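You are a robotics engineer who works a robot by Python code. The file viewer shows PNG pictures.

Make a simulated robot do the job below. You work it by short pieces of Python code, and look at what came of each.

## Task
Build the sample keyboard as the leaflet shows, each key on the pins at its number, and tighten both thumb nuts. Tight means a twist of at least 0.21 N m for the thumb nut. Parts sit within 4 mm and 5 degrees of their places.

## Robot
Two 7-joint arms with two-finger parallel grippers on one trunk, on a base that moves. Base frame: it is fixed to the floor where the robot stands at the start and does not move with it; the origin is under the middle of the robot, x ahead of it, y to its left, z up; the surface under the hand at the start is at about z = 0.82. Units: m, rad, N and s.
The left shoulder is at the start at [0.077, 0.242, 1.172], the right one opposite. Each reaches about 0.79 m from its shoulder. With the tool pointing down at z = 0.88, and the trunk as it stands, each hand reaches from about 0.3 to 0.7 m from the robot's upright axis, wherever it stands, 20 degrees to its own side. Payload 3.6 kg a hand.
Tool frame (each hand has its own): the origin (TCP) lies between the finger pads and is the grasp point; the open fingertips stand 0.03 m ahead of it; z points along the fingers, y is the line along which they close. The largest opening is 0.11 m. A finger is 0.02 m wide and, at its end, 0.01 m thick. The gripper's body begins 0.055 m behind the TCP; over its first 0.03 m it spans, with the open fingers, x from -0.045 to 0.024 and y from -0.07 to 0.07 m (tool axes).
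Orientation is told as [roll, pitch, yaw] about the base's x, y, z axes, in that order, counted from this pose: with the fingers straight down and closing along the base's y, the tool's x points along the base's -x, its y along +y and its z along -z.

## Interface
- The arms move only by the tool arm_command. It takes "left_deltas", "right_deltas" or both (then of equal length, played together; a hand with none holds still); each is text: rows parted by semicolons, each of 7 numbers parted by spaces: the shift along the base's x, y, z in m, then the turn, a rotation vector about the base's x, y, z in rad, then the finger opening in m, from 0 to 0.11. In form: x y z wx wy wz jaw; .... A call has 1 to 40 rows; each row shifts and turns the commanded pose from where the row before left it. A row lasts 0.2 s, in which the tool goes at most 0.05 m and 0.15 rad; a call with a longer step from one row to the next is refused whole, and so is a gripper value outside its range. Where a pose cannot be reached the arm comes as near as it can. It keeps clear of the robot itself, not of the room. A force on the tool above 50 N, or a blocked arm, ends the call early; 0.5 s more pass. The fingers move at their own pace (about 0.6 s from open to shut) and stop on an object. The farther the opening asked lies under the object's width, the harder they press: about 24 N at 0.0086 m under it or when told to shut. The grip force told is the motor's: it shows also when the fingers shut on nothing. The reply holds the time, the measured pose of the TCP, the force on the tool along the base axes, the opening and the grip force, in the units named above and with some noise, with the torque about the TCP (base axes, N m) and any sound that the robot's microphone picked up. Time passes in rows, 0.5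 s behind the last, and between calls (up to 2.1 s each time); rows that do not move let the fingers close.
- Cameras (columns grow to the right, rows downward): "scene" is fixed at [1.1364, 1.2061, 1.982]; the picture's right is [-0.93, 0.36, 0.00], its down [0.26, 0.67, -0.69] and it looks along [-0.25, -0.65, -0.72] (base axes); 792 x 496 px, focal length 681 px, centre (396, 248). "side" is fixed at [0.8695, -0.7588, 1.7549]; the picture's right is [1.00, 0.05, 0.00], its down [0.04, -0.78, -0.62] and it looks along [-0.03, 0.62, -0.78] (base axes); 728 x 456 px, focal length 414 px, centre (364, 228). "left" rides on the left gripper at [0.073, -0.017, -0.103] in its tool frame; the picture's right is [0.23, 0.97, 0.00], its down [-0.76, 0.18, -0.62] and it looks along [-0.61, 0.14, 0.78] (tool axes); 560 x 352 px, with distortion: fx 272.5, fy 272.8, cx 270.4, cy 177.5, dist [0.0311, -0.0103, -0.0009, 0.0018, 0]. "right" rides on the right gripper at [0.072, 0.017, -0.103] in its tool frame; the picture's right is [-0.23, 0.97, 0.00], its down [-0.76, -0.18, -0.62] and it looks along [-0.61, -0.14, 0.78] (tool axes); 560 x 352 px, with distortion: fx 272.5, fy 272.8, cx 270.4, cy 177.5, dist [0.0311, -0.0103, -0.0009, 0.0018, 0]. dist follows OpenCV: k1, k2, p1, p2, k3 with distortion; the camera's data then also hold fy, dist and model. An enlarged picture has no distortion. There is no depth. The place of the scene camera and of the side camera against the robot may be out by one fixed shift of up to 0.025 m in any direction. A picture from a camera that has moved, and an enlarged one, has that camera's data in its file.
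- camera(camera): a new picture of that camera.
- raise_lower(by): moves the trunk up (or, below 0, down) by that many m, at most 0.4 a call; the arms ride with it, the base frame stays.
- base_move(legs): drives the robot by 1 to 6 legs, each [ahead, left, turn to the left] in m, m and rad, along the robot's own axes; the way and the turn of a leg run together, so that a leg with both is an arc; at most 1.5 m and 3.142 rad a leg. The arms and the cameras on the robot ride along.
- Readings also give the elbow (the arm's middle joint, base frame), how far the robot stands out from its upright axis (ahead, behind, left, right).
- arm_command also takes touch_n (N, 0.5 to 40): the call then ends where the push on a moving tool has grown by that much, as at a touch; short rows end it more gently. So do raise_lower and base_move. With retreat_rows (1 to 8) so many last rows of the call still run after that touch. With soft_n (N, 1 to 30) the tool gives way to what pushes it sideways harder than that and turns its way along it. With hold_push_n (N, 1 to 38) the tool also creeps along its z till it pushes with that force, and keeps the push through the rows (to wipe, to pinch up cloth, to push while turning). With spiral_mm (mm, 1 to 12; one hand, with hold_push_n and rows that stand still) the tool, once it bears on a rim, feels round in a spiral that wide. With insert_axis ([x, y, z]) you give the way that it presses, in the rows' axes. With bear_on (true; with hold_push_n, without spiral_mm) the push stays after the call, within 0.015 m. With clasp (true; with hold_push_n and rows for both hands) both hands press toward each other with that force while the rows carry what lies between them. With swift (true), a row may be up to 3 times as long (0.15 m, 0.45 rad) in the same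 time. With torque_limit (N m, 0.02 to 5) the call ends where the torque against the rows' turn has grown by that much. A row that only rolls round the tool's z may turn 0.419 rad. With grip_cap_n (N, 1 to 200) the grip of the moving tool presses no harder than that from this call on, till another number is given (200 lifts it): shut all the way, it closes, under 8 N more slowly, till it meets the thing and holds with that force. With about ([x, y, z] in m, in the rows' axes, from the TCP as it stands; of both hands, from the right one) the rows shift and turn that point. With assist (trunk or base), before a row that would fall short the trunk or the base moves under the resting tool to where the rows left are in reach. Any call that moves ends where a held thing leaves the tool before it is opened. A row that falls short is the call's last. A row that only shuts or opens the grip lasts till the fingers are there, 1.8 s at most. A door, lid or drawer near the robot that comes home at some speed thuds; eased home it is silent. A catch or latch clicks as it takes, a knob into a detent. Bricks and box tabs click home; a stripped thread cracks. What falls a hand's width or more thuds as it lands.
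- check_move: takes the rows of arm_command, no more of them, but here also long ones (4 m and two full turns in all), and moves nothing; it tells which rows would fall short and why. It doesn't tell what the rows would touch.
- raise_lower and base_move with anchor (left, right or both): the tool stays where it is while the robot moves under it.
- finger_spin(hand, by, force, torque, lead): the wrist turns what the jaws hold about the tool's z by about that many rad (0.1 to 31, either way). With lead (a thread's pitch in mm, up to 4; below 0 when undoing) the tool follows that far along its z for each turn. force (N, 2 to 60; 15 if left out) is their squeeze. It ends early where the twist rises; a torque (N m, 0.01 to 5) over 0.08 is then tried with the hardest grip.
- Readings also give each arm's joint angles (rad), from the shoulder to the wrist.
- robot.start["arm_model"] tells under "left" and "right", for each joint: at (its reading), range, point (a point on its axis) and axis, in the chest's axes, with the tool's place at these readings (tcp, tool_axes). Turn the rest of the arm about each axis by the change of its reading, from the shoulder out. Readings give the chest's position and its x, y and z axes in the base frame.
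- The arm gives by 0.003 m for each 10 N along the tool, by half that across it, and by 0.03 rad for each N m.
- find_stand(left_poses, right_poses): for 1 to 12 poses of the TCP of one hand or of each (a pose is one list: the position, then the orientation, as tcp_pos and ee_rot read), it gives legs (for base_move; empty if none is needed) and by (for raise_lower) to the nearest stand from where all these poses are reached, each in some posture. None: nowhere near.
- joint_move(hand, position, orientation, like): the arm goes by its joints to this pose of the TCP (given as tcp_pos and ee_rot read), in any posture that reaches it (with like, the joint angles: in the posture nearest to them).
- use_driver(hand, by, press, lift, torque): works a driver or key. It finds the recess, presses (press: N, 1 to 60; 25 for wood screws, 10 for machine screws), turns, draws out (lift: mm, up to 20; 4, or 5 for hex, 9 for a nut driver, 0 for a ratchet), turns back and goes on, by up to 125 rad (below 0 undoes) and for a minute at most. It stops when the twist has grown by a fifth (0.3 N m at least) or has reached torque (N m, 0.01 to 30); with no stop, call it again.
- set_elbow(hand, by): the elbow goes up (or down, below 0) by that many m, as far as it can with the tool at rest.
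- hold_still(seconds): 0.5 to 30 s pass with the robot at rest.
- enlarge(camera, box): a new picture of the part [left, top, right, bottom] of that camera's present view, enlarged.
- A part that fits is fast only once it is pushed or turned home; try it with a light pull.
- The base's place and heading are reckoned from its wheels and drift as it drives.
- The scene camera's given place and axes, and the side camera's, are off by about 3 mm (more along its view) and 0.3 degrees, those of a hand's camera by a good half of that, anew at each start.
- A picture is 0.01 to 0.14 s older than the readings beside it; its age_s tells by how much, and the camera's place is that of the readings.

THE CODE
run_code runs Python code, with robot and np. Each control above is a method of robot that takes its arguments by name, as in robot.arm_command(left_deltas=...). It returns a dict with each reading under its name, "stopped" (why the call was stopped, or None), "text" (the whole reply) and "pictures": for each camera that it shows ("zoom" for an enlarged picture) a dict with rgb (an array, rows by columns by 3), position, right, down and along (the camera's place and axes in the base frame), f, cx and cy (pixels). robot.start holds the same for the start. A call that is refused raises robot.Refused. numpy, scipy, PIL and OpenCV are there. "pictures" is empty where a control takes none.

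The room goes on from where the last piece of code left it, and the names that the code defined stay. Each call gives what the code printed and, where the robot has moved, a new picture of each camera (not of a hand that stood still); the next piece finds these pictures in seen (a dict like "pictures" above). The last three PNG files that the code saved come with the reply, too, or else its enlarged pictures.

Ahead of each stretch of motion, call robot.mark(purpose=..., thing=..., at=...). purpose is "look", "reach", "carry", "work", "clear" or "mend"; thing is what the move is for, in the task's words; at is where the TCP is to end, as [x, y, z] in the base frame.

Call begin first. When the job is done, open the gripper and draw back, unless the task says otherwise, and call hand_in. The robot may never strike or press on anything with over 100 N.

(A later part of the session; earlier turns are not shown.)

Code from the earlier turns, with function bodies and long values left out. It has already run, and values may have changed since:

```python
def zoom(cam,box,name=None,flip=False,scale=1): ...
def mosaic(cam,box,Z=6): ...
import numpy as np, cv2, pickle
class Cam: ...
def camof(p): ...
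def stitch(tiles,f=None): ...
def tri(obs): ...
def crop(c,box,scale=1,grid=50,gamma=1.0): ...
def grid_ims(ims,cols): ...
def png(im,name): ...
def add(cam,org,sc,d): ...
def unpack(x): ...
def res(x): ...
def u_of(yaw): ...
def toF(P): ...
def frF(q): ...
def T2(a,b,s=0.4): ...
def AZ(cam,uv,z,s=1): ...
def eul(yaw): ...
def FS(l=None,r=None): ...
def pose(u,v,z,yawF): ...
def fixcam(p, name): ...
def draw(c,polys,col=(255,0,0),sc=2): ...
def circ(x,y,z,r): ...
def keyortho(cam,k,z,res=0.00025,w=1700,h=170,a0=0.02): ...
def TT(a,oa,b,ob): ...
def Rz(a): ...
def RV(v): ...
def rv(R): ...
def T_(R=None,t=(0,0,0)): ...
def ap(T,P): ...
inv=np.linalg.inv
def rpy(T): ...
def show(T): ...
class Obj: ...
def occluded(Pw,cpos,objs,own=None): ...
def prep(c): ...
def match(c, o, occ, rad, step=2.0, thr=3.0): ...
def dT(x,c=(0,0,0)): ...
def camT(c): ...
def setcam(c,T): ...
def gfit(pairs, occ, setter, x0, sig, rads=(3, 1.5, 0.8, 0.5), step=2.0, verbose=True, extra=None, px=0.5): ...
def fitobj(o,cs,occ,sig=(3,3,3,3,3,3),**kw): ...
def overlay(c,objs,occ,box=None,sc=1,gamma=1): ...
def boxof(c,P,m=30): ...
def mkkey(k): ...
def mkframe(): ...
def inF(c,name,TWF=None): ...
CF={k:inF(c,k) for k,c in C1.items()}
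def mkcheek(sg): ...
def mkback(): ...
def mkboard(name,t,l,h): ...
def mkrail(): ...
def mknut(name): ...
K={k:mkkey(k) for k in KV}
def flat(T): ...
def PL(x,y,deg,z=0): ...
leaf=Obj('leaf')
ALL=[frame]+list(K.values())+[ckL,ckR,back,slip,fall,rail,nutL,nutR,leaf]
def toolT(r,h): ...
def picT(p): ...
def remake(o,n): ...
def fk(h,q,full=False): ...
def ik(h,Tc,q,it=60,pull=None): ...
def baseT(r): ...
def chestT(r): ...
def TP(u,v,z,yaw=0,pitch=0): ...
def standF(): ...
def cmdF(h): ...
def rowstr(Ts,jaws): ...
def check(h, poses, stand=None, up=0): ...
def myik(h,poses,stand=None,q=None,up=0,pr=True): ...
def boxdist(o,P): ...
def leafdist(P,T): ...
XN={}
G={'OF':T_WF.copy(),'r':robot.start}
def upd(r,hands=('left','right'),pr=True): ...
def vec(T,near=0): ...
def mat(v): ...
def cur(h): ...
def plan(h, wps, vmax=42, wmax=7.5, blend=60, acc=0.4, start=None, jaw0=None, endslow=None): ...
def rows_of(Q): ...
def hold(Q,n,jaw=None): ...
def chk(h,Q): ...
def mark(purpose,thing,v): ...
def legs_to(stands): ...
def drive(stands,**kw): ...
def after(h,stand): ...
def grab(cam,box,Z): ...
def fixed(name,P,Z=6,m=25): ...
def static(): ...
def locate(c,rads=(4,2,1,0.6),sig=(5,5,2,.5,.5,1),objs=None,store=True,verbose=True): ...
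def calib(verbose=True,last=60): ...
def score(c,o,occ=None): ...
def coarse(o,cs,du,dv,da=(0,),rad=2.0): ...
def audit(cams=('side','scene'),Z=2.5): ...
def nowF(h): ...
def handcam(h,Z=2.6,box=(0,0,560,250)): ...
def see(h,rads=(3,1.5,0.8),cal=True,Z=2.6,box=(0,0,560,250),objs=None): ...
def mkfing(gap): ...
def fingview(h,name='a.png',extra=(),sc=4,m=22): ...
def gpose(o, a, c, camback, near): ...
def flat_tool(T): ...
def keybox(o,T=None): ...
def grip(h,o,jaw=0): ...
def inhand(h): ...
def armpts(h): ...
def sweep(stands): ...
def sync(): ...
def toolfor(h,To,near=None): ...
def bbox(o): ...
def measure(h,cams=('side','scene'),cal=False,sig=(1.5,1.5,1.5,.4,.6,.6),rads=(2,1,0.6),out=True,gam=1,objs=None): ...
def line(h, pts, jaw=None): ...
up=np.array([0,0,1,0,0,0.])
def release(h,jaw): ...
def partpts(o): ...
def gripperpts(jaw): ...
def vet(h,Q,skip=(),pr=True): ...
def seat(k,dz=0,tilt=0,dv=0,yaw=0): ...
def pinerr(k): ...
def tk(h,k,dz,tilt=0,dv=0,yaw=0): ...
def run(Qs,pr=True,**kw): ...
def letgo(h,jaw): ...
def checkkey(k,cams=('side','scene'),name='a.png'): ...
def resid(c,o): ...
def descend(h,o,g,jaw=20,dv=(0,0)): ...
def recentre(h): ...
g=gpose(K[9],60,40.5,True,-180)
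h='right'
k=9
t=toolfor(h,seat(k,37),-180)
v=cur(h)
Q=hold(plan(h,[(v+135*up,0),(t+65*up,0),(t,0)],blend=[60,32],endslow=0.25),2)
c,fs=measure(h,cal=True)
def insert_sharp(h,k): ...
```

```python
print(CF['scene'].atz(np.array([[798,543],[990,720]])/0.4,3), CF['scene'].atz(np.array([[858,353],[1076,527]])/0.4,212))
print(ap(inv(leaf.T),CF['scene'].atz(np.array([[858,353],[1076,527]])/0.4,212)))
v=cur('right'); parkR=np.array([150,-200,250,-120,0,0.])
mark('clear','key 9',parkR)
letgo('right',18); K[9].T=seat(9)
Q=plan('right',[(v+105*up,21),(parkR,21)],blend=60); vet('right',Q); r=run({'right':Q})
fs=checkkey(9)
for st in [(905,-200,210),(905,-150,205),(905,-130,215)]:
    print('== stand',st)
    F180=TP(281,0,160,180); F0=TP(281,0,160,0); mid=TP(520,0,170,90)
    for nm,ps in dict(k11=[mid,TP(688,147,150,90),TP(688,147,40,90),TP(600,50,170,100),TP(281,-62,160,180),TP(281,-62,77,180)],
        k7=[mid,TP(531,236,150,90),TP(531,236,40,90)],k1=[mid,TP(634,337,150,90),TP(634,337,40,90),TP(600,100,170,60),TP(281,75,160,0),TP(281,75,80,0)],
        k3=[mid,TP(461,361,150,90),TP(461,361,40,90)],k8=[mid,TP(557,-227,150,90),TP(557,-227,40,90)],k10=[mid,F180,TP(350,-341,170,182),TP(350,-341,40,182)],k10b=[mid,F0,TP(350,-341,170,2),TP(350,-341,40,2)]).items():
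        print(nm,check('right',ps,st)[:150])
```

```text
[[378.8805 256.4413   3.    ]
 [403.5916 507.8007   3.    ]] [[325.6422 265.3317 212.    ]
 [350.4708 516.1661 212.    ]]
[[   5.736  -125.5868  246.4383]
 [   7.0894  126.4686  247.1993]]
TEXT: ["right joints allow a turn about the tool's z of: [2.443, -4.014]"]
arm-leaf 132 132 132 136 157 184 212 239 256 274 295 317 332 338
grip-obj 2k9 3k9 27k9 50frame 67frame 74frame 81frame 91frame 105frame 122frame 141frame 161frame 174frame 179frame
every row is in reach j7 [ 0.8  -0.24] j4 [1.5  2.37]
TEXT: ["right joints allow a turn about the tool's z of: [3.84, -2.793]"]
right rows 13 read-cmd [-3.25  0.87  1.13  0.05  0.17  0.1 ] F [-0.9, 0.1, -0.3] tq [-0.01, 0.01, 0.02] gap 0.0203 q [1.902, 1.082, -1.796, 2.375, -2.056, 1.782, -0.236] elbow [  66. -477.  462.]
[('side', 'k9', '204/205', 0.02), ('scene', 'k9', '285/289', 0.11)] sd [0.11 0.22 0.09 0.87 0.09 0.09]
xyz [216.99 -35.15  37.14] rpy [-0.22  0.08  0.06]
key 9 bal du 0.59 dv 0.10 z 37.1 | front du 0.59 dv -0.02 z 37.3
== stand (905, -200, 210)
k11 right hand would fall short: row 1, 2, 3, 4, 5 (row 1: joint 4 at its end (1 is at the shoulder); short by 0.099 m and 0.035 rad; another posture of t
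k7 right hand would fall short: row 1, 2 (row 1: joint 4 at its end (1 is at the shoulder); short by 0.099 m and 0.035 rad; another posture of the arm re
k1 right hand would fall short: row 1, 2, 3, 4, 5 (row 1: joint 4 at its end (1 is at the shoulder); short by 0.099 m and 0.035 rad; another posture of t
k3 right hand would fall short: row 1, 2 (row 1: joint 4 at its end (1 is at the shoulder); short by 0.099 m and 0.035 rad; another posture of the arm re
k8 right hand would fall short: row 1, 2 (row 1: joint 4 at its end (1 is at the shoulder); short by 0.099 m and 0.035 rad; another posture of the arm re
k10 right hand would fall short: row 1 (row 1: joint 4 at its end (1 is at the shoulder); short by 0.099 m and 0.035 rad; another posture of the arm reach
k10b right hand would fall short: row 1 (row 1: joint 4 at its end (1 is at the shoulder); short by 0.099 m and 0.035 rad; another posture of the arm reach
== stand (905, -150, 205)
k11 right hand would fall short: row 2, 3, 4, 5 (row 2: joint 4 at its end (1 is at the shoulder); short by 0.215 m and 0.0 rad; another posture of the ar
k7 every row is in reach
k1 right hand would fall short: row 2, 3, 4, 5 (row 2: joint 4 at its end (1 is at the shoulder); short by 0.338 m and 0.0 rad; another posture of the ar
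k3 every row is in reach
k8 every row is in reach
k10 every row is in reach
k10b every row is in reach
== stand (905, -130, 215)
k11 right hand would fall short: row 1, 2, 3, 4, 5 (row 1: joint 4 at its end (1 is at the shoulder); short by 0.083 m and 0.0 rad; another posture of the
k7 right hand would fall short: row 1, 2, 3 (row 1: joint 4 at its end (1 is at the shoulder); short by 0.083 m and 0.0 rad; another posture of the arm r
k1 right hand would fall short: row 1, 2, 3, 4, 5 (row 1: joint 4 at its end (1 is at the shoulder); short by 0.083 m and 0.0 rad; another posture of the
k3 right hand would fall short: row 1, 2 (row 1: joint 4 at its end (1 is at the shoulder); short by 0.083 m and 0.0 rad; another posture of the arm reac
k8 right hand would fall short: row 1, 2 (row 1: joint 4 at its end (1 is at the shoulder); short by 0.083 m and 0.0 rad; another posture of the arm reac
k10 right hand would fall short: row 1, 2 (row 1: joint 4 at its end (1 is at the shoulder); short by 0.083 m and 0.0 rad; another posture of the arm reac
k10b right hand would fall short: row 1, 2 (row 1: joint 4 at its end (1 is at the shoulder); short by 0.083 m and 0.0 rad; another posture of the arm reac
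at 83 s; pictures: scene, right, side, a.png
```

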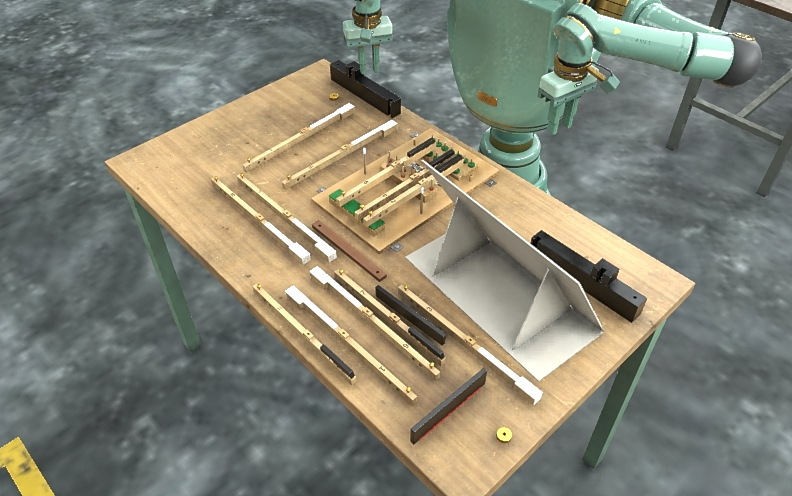

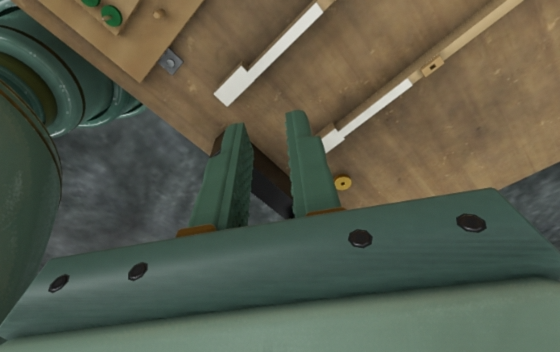

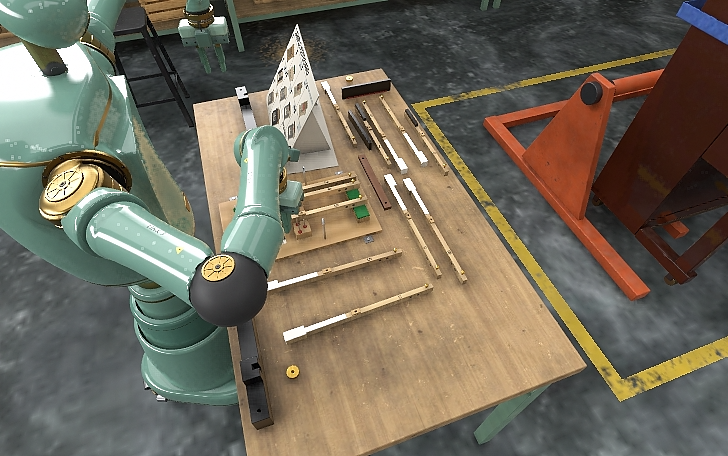

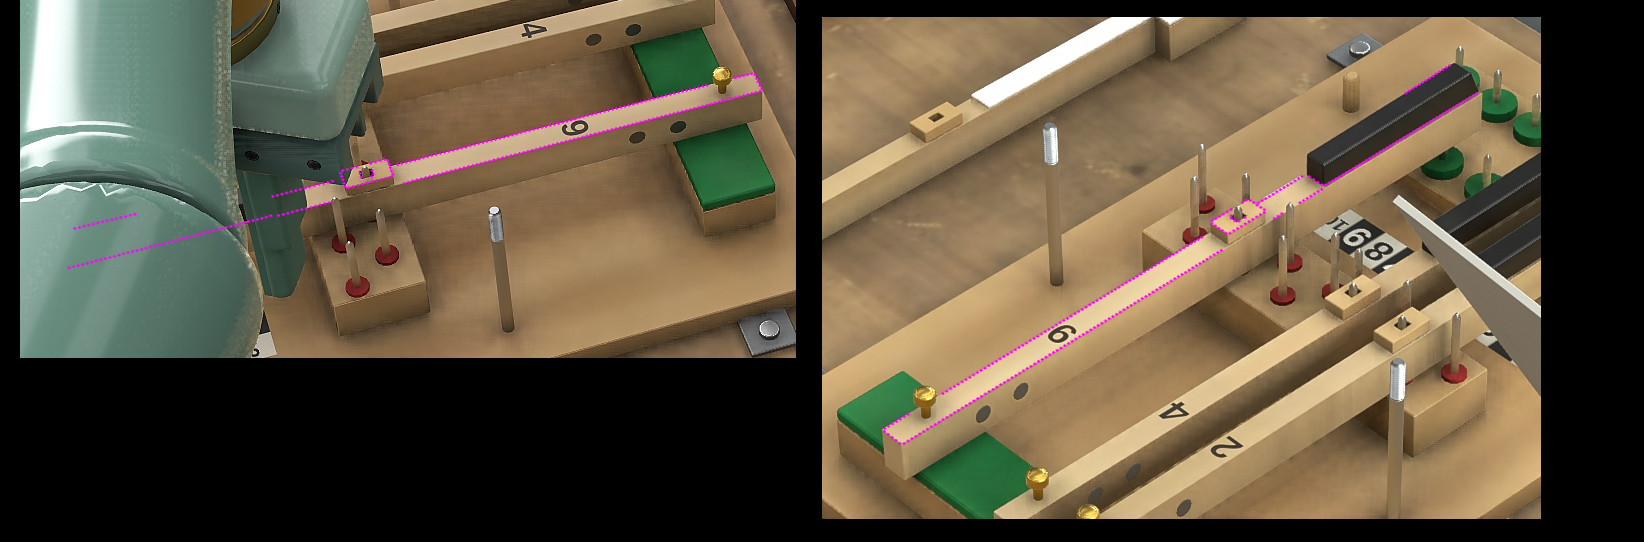

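```python
gus=Obj('gus'); gus.T=PL(212,402,-5.3)
for y in (-127,127):
    for i in range(7):
        z0,z1=i*32,(i+1)*32; gus.box(z0*0.56,181-z0*0.25,y-3,y+3,z0,z1)
gus.box(0,192,-211,211,0,3)
for lo,hi in gus.boxes:
    pass
ALL.append(gus)
def fine(ps,step=60):
    out=[ps[0]]
    for a,b in zip(ps[:-1],ps[1:]):
        a=np.array(a,float); b=np.array(b,float); n=int(max(np.linalg.norm((b-a)[:3])/step,abs(b[3]-a[3])/25))+1
        out+=[a+(b-a)*(i+1)/n for i in range(n)]
    return [TP(*p) for p in out]
def ev(st,routes,h='right'):
    print('== stand',st,'shoulder',np.round(ap(PL(*st),[53,-242 if h=='right' else 242,0])[:2]))
    home=list(ap(PL(*st),[430,-220 if h=='right' else 220,200]))+[st[2]-100]
    for nm,ps in routes.items():
        F=fine([home]+ps); R=myik(h,F,st,pr=False); ld=[leafdist(P,T) for (q,P),T in zip(R,F)]
        idx=np.unique(np.linspace(0,len(F)-1,min(len(F),36)).round().astype(int))
        print(nm,'leaf %.0f'%min(ld),'j4 %.2f-%.2f'%(min(q[3] for q,P in R),max(q[3] for q,P in R)),'j7 %.2f %.2f'%(min(q[6] for q,P in R),max(q[6] for q,P in R)),check(h,[F[i] for i in idx],st)[:170])
RT=dict(k7=[(440,100,170,90),(531,236,140,90),(531,236,40,90)],
 k1=[(440,100,170,90),(520,250,170,90),(634,337,130,90),(634,337,40,90),(634,337,130,90),(520,250,170,90),(420,80,170,50),(281,75,160,0),(281,75,82,0)],
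 k3=[(440,100,170,90),(470,361,140,90),(461,361,40,90),(470,361,140,90),(470,-40,170,90),(400,-20,170,150),(281,47,160,180),(281,47,82,180)],
 k5=[(317,-211,170,180),(317,-211,40,180)],k8=[(430,-150,170,90),(557,-227,130,90),(557,-227,40,90)],k10=[(350,-341,170,182),(350,-341,40,182)])
for st in [(915,-200,205),(905,-260,205),(905,-230,215)]: ev(st,RT)
R11=dict(k11=[(600,0,170,90),(688,147,130,90),(688,147,40,90)])
for st in [(950,-380,160),(1000,-300,160),(1060,-150,170)]: ev(st,R11)
```

```text
== stand (915, -200, 205) shoulder [765.  -3.]
k7 leaf 48 j4 1.94-2.18 j7 -1.68 -0.76 every row is in reach
k1 leaf 21 j4 1.31-2.18 j7 -1.96 0.14 every row is in reach
k3 leaf 22 j4 1.31-2.29 j7 -2.91 -0.66 every row is in reach
k5 leaf 174 j4 1.18-1.98 j7 -2.40 -0.76 every row is in reach
k8 leaf 153 j4 1.98-2.21 j7 -0.76 0.05 every row is in reach
k10 leaf 178 j4 0.86-1.98 j7 -2.39 -0.76 every row is in reach
== stand (905, -260, 205) shoulder [755. -63.]
k7 leaf 48 j4 1.79-2.20 j7 -1.91 -0.76 every row is in reach
k1 leaf 21 j4 1.28-2.20 j7 -2.23 0.04 every row is in reach
k3 leaf 22 j4 1.03-2.33 j7 -3.00 -0.76 every row is in reach
k5 leaf 179 j4 1.37-1.98 j7 -2.41 -0.76 every row is in reach
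k8 leaf 156 j4 1.98-2.38 j7 -0.76 0.06 every row is in reach
k10 leaf 200 j4 1.20-1.98 j7 -2.27 -0.76 every row is in reach
== stand (905, -230, 215) shoulder [723. -62.]
k7 leaf 48 j4 1.86-2.33 j7 -1.76 -0.75 every row is in reach
k1 leaf 21 j4 1.46-2.33 j7 -2.31 0.20 every row is in reach
k3 leaf 22 j4 1.16-2.44 j7 -2.99 -0.75 every row is in reach
k5 leaf 164 j4 1.53-1.98 j7 -2.30 -0.76 every row is in reach
k8 leaf 149 j4 1.98-2.46 j7 -0.76 0.22 every row is in reach
k10 leaf 217 j4 1.35-1.98 j7 -2.14 -0.76 every row is in reach
== stand (950, -380, 160) shoulder [ 983. -134.]
k11 leaf 232 j4 1.64-1.98 j7 -1.74 -0.76 every row is in reach
== stand (1000, -300, 160) shoulder [1033.  -54.]
k11 leaf 232 j4 1.68-1.98 j7 -1.49 -0.76 every row is in reach
== stand (1060, -150, 170) shoulder [1050.   98.]
k11 leaf 226 j4 1.58-1.98 j7 -1.02 -0.76 every row is in reach
at 83 s; pictures: scene, side
```

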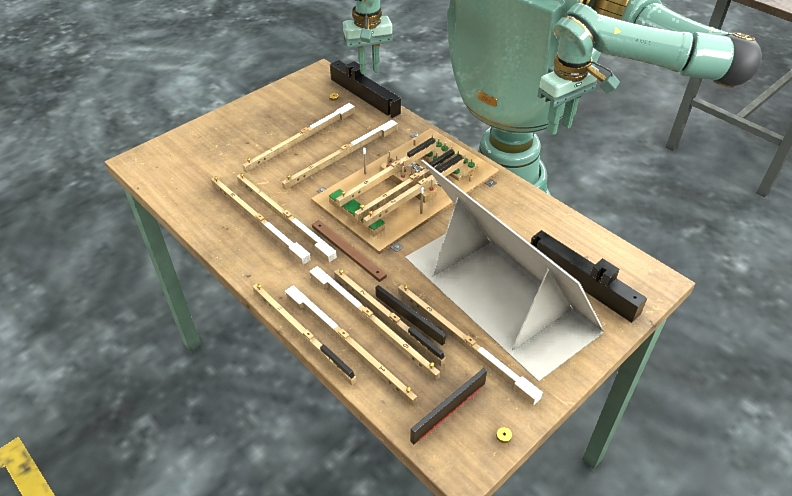

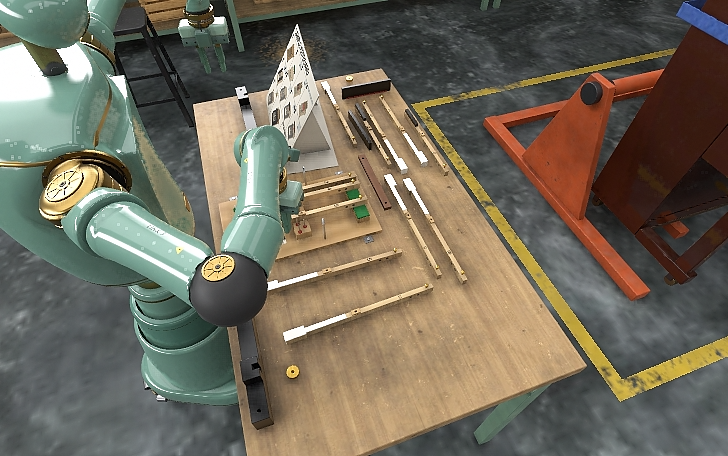

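```python
route=[(-400,-620,5),(20,-1040,90),(690,-1040,90),(1120,-590,170),(1010,-290,162)]
sweep(route)
def footprint(route):
    T=standF(); polys=[]
    for leg in legs_to(route):
        for s in np.linspace(0,1,4):
            a=leg[2]*s; Vm=np.eye(2) if abs(a)<1e-6 else np.array([[np.sin(a),np.cos(a)-1],[1-np.cos(a),np.sin(a)]])/a
            N=T@T_(Rz(a),np.r_[Vm@np.array(leg[:2])*1000*s,0]); polys.append(circ(N[0,3],N[1,3],-820,330))
        T=N
    ims=[]
    for n in ('scene','side'):
        p=robot.camera(camera=n)['pictures'][n]; c=Cam(p['rgb'],CF[n].pos,CF[n].R,p['f'],p['cx'],p['cy'])
        ims.append(draw(c,[P for P in polys if ((P-c.pos)@c.R[2]).min()>100],sc=1))
    png(grid_ims(ims,2),'a.png')
footprint(route)
```

```text
leg [-0.2496, -0.6093, 0.0021] min leaf L,R / table edge / table leg [213. 338. 176. 389.] hands [array([ -97., -298.,  330.]), array([ -46., -828.,  250.])]
leg [-0.0284, -0.6515, 1.4835] min leaf L,R / table edge / table leg [584. 811. 367. 422.] hands [array([-274., -710.,  330.]), array([ 258., -705.,  250.])]
leg [0.0, -0.67, 0.0] min leaf L,R / table edge / table leg [818. 809. 412. 460.] hands [array([ 396., -710.,  330.]), array([ 928., -705.,  250.])]
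leg [0.0742, -0.6719, 1.3963] min leaf L,R / table edge / table leg [821. 599. 377. 440.] hands [array([ 744., -823.,  330.]), array([ 831., -297.,  250.])]
leg [0.1795, -0.2647, -0.1396] min leaf L,R / table edge / table leg [637. 371. 291. 409.] hands [array([ 605., -468.,  330.]), array([765.,  40., 250.])]
at 83 s; pictures: a.png
```

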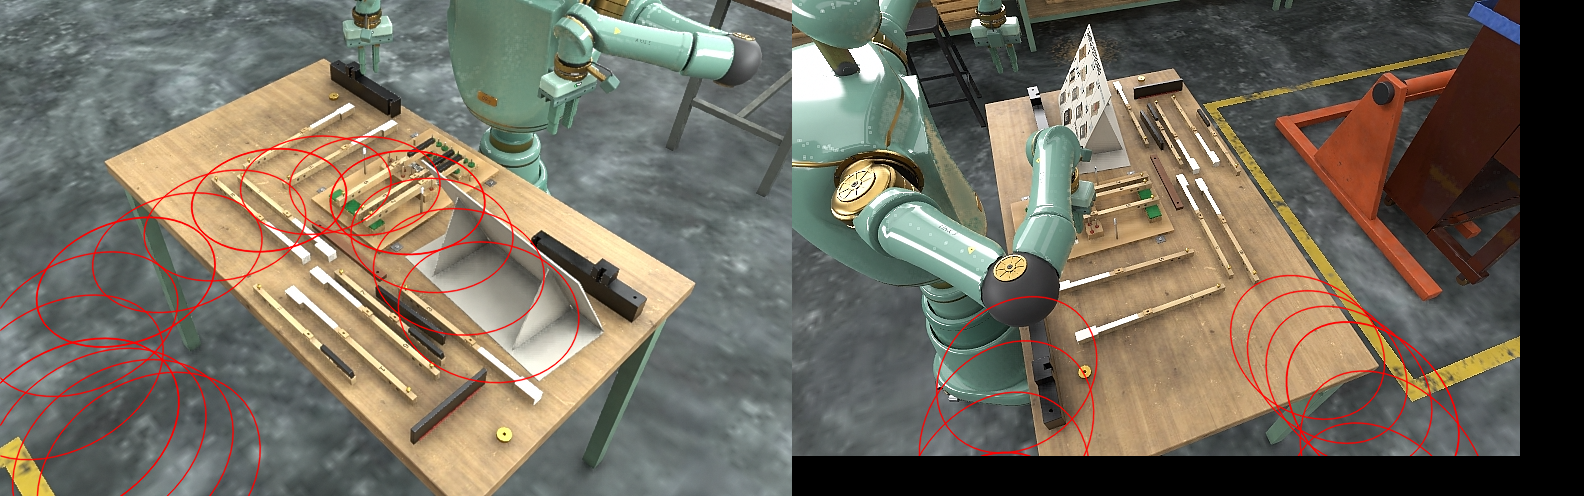

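```python
mark('reach','key 11',after('right',route[2]))
r=drive(route[:3]); G['stand']+=1; G['D']={h:np.eye(4) for h in XN}
```

```text
left TCP [ 422.42 -723.32  328.25  -16.96    0.08   -0.2 ] F [0.9, 0.6, -0.1] tq [-0.01, -0.03, -0.03] gap 0.0296 0.2 q [2.1, 1.271, -1.698, 2.32, 2.569, -2.087, -0.068] elbow [ 182. -881.  478.]
right TCP [ 955.24 -736.95  249.57  -36.89   -0.2     0.13] F [0.0, -0.7, -0.1] tq [0.02, -0.01, -0.01] gap 0.0203 0.1 q [1.902, 1.082, -1.796, 2.374, -2.056, 1.784, -0.234] elbow [1218. -857.  462.]
TEXT: ['cut short: leg 2']
legs [[-0.2496, -0.6093, 0.0021], [-0.0284, -0.6515, 1.4835], [0.0, -0.67, 0.0]] stand xyz [  706.61 -1061.52  -820.07] rpy [-0.01 -0.   88.36] chest [1.4954, -0.7728, 1.252] [-0.3502, 0.9318, -0.096]
at 96 s; pictures: scene, right, left, side
```

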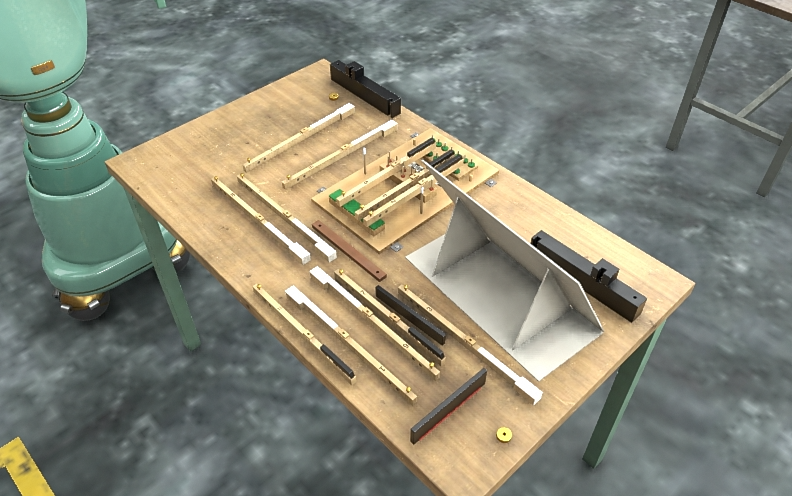

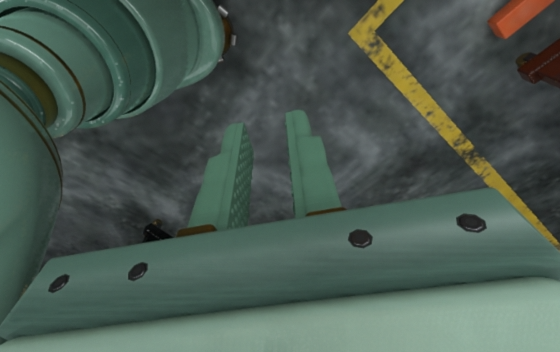

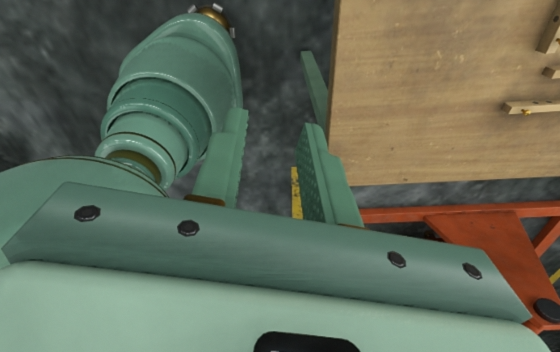

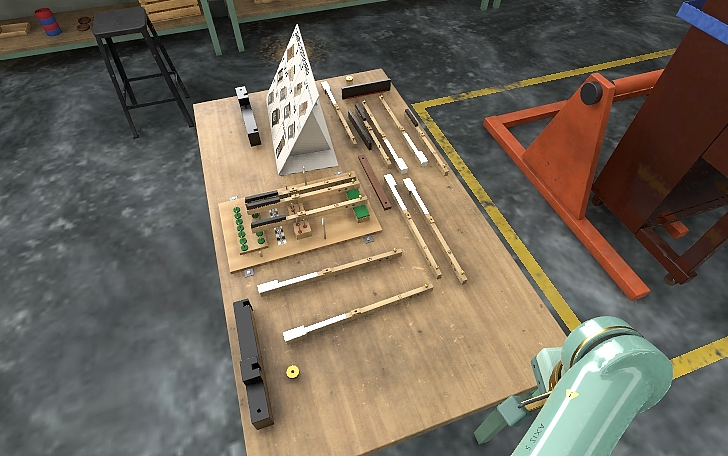

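```python
print(r['text'][-400:])
table=Obj('table'); table.rect(-27.5,719,-628,668,0,1,w=0.3)
def coarsecam(c,objs,R=60,A=3,step=6):
    # search the base's drift (u,v,yaw) by edge strength
    prep(c); g=cv2.GaussianBlur(c.fl,(0,0),2.0); gx=cv2.Sobel(g,cv2.CV_32F,1,0); gy=cv2.Sobel(g,cv2.CV_32F,0,1)
    P=[];D=[]
    for o in objs:
        p,d,_,_,_=o.samples(c.pos,5); 
        if len(p): P.append(ap(o.T,p)); D.append(d@o.T[:3,:3].T)
    P=np.vstack(P); D=np.vstack(D); H,W=c.img.shape[:2]; uv=c.proj(P); k=((P-c.pos)@c.R[2]>50)&(abs(uv[:,0]-W/2)<W*0.6)&(abs(uv[:,1]-H/2)<H*0.7); P,D=P[k],D[k]
    t=c.proj(P+D)-c.proj(P); t/=np.linalg.norm(t,axis=1,keepdims=True); n=np.stack([-t[:,1],t[:,0]],1); ctr=P.mean(0)
    def sc(x):
        uv=c.proj(ap(inv(dT([x[0],x[1],0,0,0,x[2]],ctr)),P)).astype(int); k=(uv[:,0]>=0)&(uv[:,0]<W)&(uv[:,1]>=0)&(uv[:,1]<H); u,v=uv[k].T
        a=np.linalg.norm(gx[v,u]*n[k,:1]+gy[v,u]*n[k,1:],axis=1)*~c.mask[v,u]; return np.sqrt(a).sum()
    cand=sorted(((sc((a,b,y)),(a,b,y)) for a in np.arange(-R,R+1,step/2) for b in np.arange(-R,R+1,step/2) for y in np.arange(-A*1.75,A*1.76,1.2)),reverse=True)
    s,x=cand[0]; print('coarse',np.round(x,1),round(s),'median',round(cand[len(cand)//2][0]),'next',[(round(a),np.round(b,1).tolist()) for a,b in cand if np.hypot(b[0]-x[0],b[1]-x[1])>8][:1])
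    M=dT([x[0],x[1],0,0,0,x[2]],ctr); setcam(c,M@camT(c)); return M
def relocate(h,R=45,A=2.5):
    c=handcam(h,1.5); M=coarsecam(c,static()+[table],R,A); G['OF']=G['OF']@inv(M); sync(); return c
c=relocate('left'); png(overlay(c,static()+[table],ALL),'a.png'); print(show(standF()))
```

```text
1
right_joint angles: [1.902, 1.082, -1.796, 2.374, -2.056, 1.784, -0.234]
right_elbow: [1.9019, -0.4213, 1.2824]
trunk travel left (down, up): [-0.365, 0.398]
robot x, y, heading: [1.5071, -0.8052, 1.933]
stands out: [0.416, 0.317, 0.597, 0.568]
chest position: [1.4954, -0.7728, 1.252]
chest axes: [[-0.3502, 0.9318, -0.096], [-0.9361, -0.3518, -0.0006], [-0.0343, 0.0897, 0.9954]]
cut short: leg 2
coarse [-9.   3.   0.4] 2079 median 640 next [(1647, [-9.0, 15.0, 0.4])]
xyz [  700.47 -1057.99  -820.07] rpy [-0.01 -0.   88.61]
at 96 s; pictures: a.png
```

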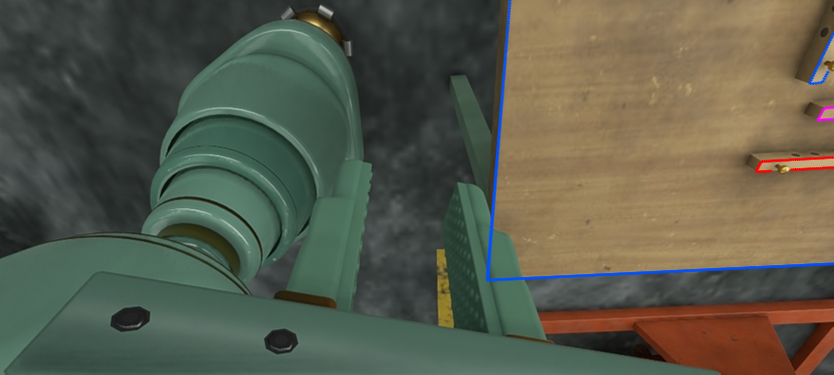

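```python
cr=handcam('right',1.0,(0,0,560,352)); print('dark thing at',cr.atz(np.array([152.,232])+[cr.cx-270.4,cr.cy-177.5],-780),'machine',cr.atz(np.array([[497.,35],[525,72]])+[cr.cx-270.4,cr.cy-177.5],-780))
png(zoom('right',[100,190,230,272])['rgb'],'a.png')
route=[(1110,-590,168),(1010,-290,162)]; sweep(route)
```

```text
dark thing at [ 1193.7893 -2174.3996  -780.    ] machine [[1685.2797 -301.1218 -780.    ]
 [1911.1264 -286.6993 -780.    ]]
leg [0.123, -0.6632, 1.3857] min leaf L,R / table edge / table leg [834. 595. 379. 435.] hands [array([ 727., -810.,  329.]), array([ 835., -289.,  249.])]
leg [0.1743, -0.264, -0.1047] min leaf L,R / table edge / table leg [638. 374. 291. 405.] hands [array([ 606., -469.,  329.]), array([768.,  38., 249.])]
at 96 s; pictures: a.png
```

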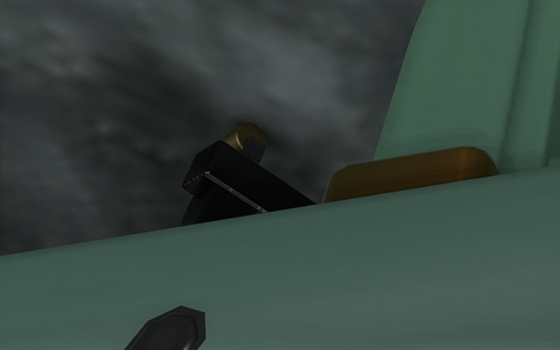

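```python
mark('reach','key 11',after('right',route[1]))
r=drive(route); G['stand']+=1; G['D']={h:np.eye(4) for h in XN}
c=relocate('right'); c=see('right',rads=(4,2,1,0.7)); print(show(standF()))
png(overlay(c,static()+[table],ALL),'a.png')
```

```text
left TCP [ 606.75 -456.57  330.72   57.03   -0.     -0.01] F [-0.1, 1.0, -0.3] tq [0.0, 0.02, 0.01] gap 0.0296 0.0 q [2.1, 1.271, -1.698, 2.32, 2.569, -2.087, -0.068] elbow [ 691. -727.  476.]
right TCP [765.01  51.39 250.51  37.08  -0.3   -0.09] F [0.2, -0.9, -0.4] tq [0.02, -0.01, 0.01] gap 0.0203 0.2 q [1.902, 1.08, -1.796, 2.374, -2.056, 1.784, -0.234] elbow [954. 272. 464.]
TEXT: ['cut short: leg 1']
legs [[0.123, -0.6632, 1.3857], [0.1743, -0.264, -0.1047]] stand xyz [1013.24 -274.71 -820.01] rpy [ -0.     0.01 162.24] chest [1.4647, 0.0338, 1.2529] [-0.9926, -0.0751, -0.0956]
coarse [ 0.  -6.   0.4] 2021 median 820 next [(1957, [0.0, -45.0, 0.4])]
right shift [-1.58 -1.95  0.51  0.15  0.16 -0.31] sd [0.14 0.55 1.2  0.41 0.39 0.09] [('k1', '93/94', 0.08), ('k11', '183/184', 0.11)]
X left [ 0.49 -0.94 -1.04  0.09 -0.12  0.11] right [-0.91  0.74  3.42 -0.25  0.13  0.05] OF xyz [457.11 -81.36 820.22] rpy [-0.    0.01 22.08]
   right 4 [ 0.    0.   -0.61 -0.14 -0.15  0.  ]
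right seen at [764.27  43.79 251.72  37.14  -0.29  -0.09] reported [764.26  43.98 250.41  37.15  -0.3   -0.09]
xyz [1012.82 -281.79 -820.13] rpy [ -0.     0.   162.31]
at 102 s; pictures: scene, right, left, side, a.png
```

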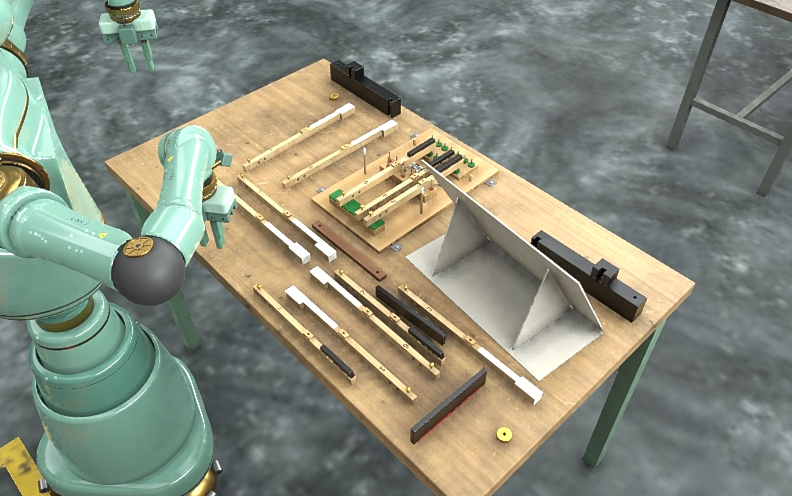

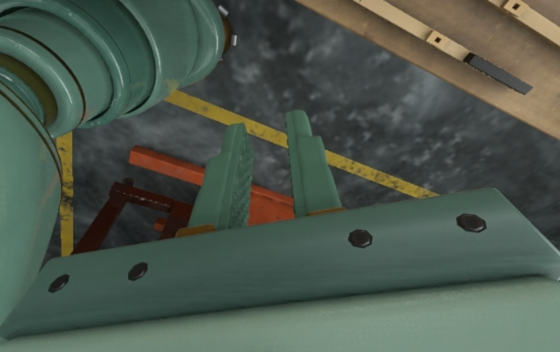

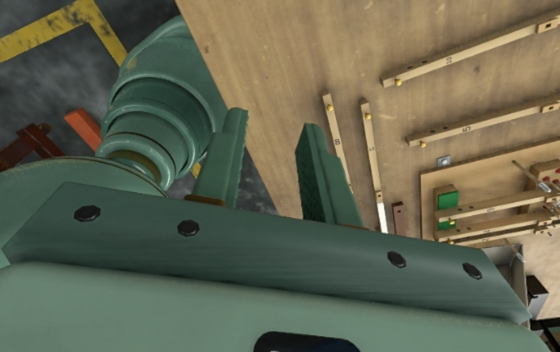

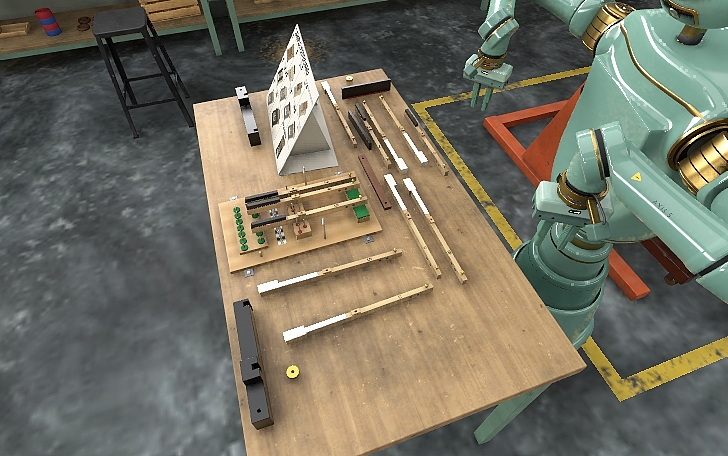

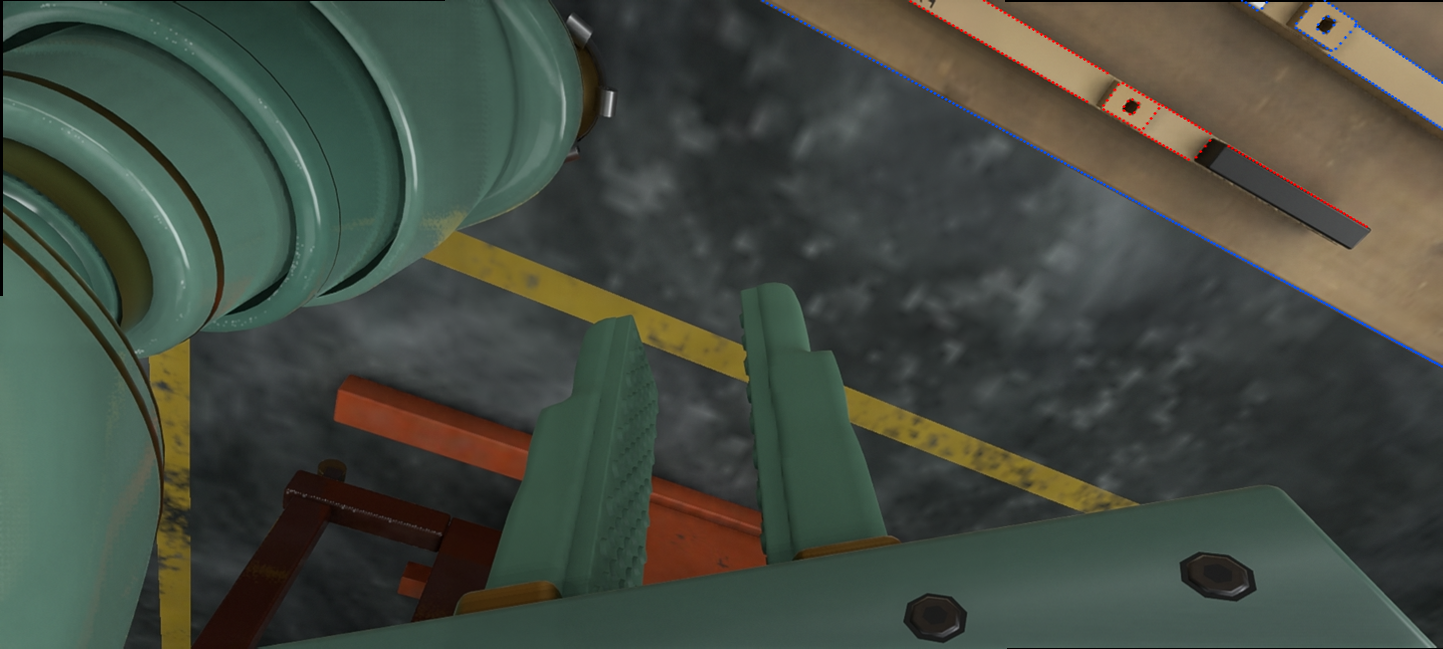

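```python
h='right';k=11
g=gpose(K[k],60,40,True,90); print(g)
Q=hold(plan(h,[(g+125*up,22),(g+32*up,22)],blend=55,endslow=0.3),2); vet(h,Q)
mark('reach','key 11',g); r=run({h:Q})
c=see(h); print(resid(c,K[k]))
c=descend(h,K[k],g,22)
grip(h,K[k]); print(inhand(h)); recentre(h)
v=cur(h)
Q=plan(h,[(v+100*up,0),([620,90,180,95],0)],blend=60); vet(h,Q)
mark('carry','key 11',Q[-1]); r=run({h:Q})
B=(915,-200,205); sweep([B])
```

```text
[688.3351 147.1047  40.      90.0638   0.       0.    ]
arm-leaf 370 365 354 337 320 305 291 278 266 264 270 275 278 278 278
grip-obj 194k11 191k11 182k11 171k11 161k11 152k11 145k11 134k11 116k1 79k1 48k11 30k11 23k11 23k11 23k11
every row is in reach j7 [-0.23 -1.38] j4 [1.77 2.37]
TEXT: ["right joints allow a turn about the tool's z of: [4.887, -1.745]"]
right rows 14 read-cmd [ 0.45 -0.82 -0.74 -0.21  0.01 -0.21] F [0.07, 0.21, -0.25] tq [-0.01, 0.02, -0.01] gap 0.0216 q [1.562, 0.969, -1.991, 1.775, -2.107, 1.288, -1.375] elbow [923. 256. 400.]
right shift [-0.27 -0.32 -1.54 -0.05  0.2   0.06] sd [0.05 0.19 0.19 0.16 0.15 0.09] [('k1', '138/153', 0.42), ('k6', '116/122', 0.18), ('k7', '92/92', 0.05), ('k11', '135/135', 0.03), ('slip', '16/16', 0.19)]
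X left [ 0.49 -0.94 -1.03  0.1  -0.12  0.13] right [-0.97  0.78  3.41 -0.24  0.13  0.06] OF xyz [457.44 -81.08 819.86] rpy [-0.    0.01 22.05]
   right 4 [ 0.22 -0.07 -0.11  0.04 -0.22 -0.02]
right seen at [688.06 146.62  70.61  89.9    0.01  -0.19] reported [688.3  146.67  70.33  89.88   0.01  -0.22]
(135, 135, 0.03)
right shift [ 0.01  0.04 -0.05 -0.    0.05  0.  ] sd [0.05 0.16 0.14 0.09 0.09 0.06] [('k1', '138/152', 0.45), ('k6', '116/122', 0.19), ('k7', '91/91', 0.04), ('k11', '135/135', 0.03), ('slip', '16/16', 0.26)]
right seen at [688.09 146.66  70.55  89.9    0.01  -0.16] reported [688.3  146.67  70.33  89.88   0.01  -0.22]
k11 match 134 134 0.03
TEXT: ["right joints allow a turn about the tool's z of: [4.887, -1.745]"]
right rows 6 read-cmd [0.33 0.09 1.4  0.38 0.29 0.17] F [-0.7, -0.1, 0.6] tq [0.04, 0.04, 0.02] gap 0.0216 q [1.51, 0.934, -2.019, 1.721, -2.112, 1.203, -1.347] elbow [913. 251. 386.]
right shift [ 0.38  0.36  0.78 -0.03 -0.01 -0.03] sd [0.05 0.23 0.15 0.1  0.1  0.08] [('k1', '107/109', 0.42), ('k6', '82/82', 0.11), ('k7', '33/33', 0.07), ('k11', '112/112', 0.05)]
right seen at [688.72 147.46  40.77  90.43   0.27   0.17] reported [688.9  147.21  41.18  90.43   0.28   0.11]
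match 111 111 0.05 err [0.39 0.36 0.77 0.37 0.27 0.17]
TEXT: ["right joints allow a turn about the tool's z of: [4.887, -1.745]"]
gap 0.0114 23.9 F [-0.7, -0.9, 1.0]
tool in part: xyz [59.64  0.39 40.77] rpy [-0.16  0.27  0.37]
arm-leaf 290 286 277 264 245 224 211 207
grip-obj 20k1 22k1 32k1 64k1 94k1 114k1 124k1 128k1
part-leaf 394 389 377 355 325 291 269 260
part-obj 31k1 31k1 33k1 58k1 81k1 99k1 109k1 114k1
part-chest 256 255 253 250 249 253 256 258
every row is in reach j7 [-1.35 -1.48] j4 [1.72 1.84]
TEXT: ["right joints allow a turn about the tool's z of: [4.887, -1.571]"]
right rows 7 read-cmd [-1.6   0.59 -0.56 -0.34 -0.37  0.13] F [-1.0, 0.1, -0.8] tq [-0.02, 0.01, 0.0] gap 0.0114 q [1.778, 0.782, -1.92, 1.728, -1.977, 1.532, -1.485] elbow [865. 226. 447.]
leg [0.0945, -0.0898, 0.7446] min leaf L,R / table edge / table leg [634. 102. 196. 449.] hands [array([ 740., -609.,  331.]), array([ 374., -193.,  180.])]
at 109 s; pictures: scene, right, side, 633_zoom.png, 634_zoom.png, 635_zoom.png
```

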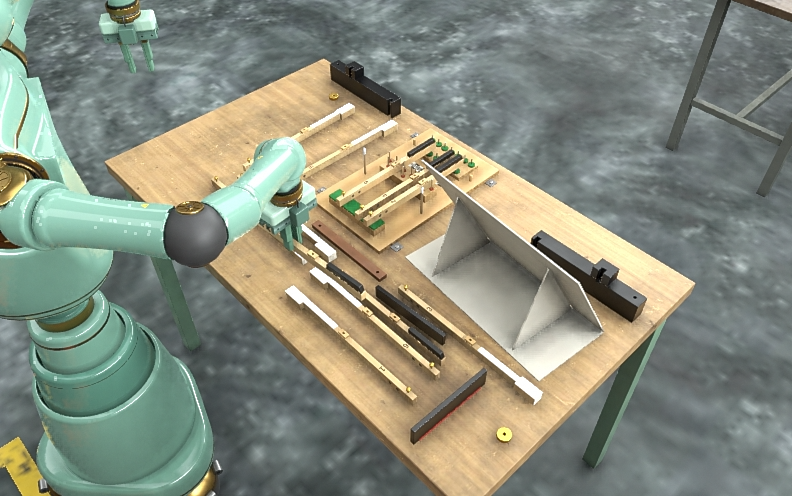

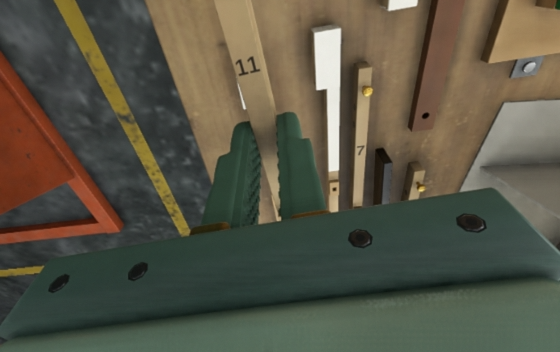

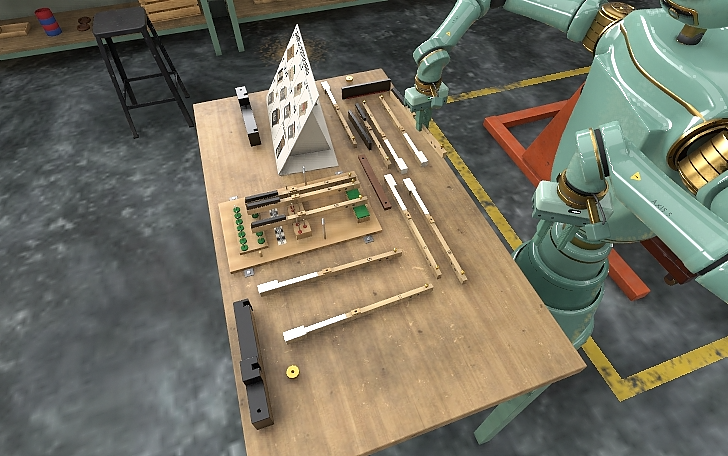

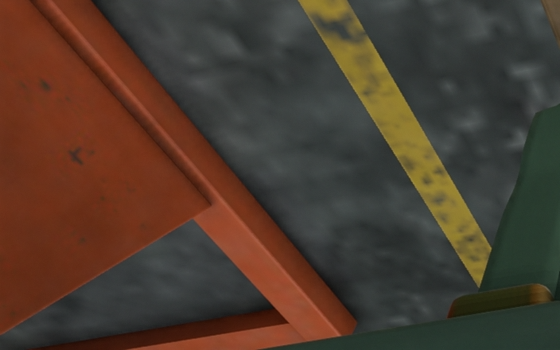

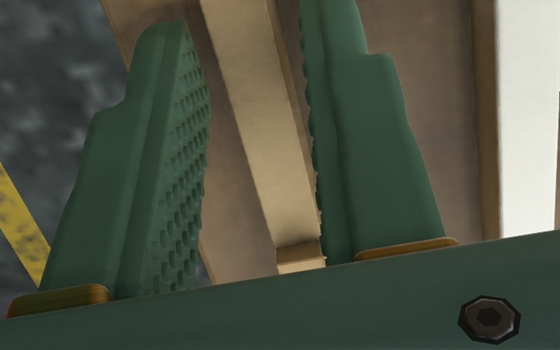

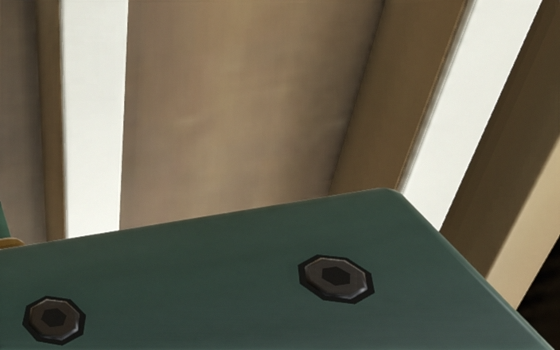

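```python
mark('carry','key 11',after('right',B))
r=drive([B]); G['stand']+=1; G['D']={h:np.eye(4) for h in XN}; sync()
c=relocate('right',R=20,A=1.5); c=see('right',rads=(4,2,1,0.7)); sync(); print(show(standF()))
t=toolfor(h,seat(k,37),180)
Q=hold(plan(h,[(t+62*up,0),(t,0)],blend=30,endslow=0.25),2); vet(h,Q)
png(overlay(c,static()+[K[11]],ALL),'b.png')
```

```text
left TCP [ 740.4  -606.78  330.54  100.18    0.07    0.05] F [-0.3, 0.3, -0.3] tq [-0.01, 0.02, -0.03] gap 0.0296 0.0 q [2.098, 1.271, -1.698, 2.32, 2.569, -2.086, -0.068] elbow [ 988. -753.  479.]
right TCP [ 371.58 -193.71  180.18  137.72   -0.41   -0.1 ] F [0.0, 0.0, -0.4] tq [0.0, 0.0, 0.03] gap 0.0114 24.1 q [1.778, 0.782, -1.92, 1.726, -1.977, 1.531, -1.485] elbow [454.  73. 446.]
legs [[0.0945, -0.0898, 0.7446]] stand xyz [ 907.74 -193.48 -819.72] rpy [   0.      0.01 -154.81] chest [1.3542, 0.0517, 1.2508] [-0.6739, -0.7327, -0.0954]
coarse [ 1.  -2.  -0.2] 9213 median 4107 next [(7062, [1.0, 10.0, -0.2])]
right shift [-0.2   0.5  -0.31 -0.07 -0.04  0.35] sd [0.07 0.04 0.08 0.05 0.06 0.02] [('frame', '236/243', 0.14), ('k2', '20/22', 0.18), ('k4', '47/50', 0.59), ('k5', '312/315', 0.09), ('k6', '40/40', 0.11), ('k7', '119/119', 0.05), ('k8', '141/141', 0.08), ('k9', '54/54', 0.03), ('k10', '60/60', 0.09), ('k12', '240/241', 0.11), ('ckR', '90/93', 0.44), ('back', '87/87', 0.27), ('slip', '35/35', 0.25), ('rail', '279/288', 0.14)]
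X left [ 0.49 -0.94 -1.02  0.09 -0.12  0.13] right [-0.99  0.77  3.4  -0.25  0.14  0.07] OF xyz [456.47 -79.19 820.19] rpy [ 0.01  0.01 21.98]
   right 5 [ 0.   -0.   -0.    0.05  0.04 -0.  ]
right seen at [ 371.91 -194.3   179.87  137.81   -0.43   -0.17] reported [ 371.93 -194.34  179.85  137.8    -0.41   -0.15]
xyz [ 908.15 -194.56 -820.05] rpy [   0.01    0.   -154.73]
arm-leaf 180 179 177 173 165 156 148 136 123 116 114 114 114
grip-obj 119k5 121k5 120frame 97frame 77frame 62frame 55frame 43frame 24frame 20frame 19frame 19frame 19frame
part-leaf 247 247 249 255 264 267 259 244 243 244 245 245 245
part-obj 42frame 42frame 42frame 42frame 42frame 42frame 43frame 40frame 30frame 14frame 8frame 8frame 8frame
part-chest 260 260 260 265 274 287 305 322 326 327 328 328 328
every row is in reach j7 [-1.49 -2.67] j4 [1.37 1.72]
at 112 s; pictures: scene, right, left, side, b.png
```

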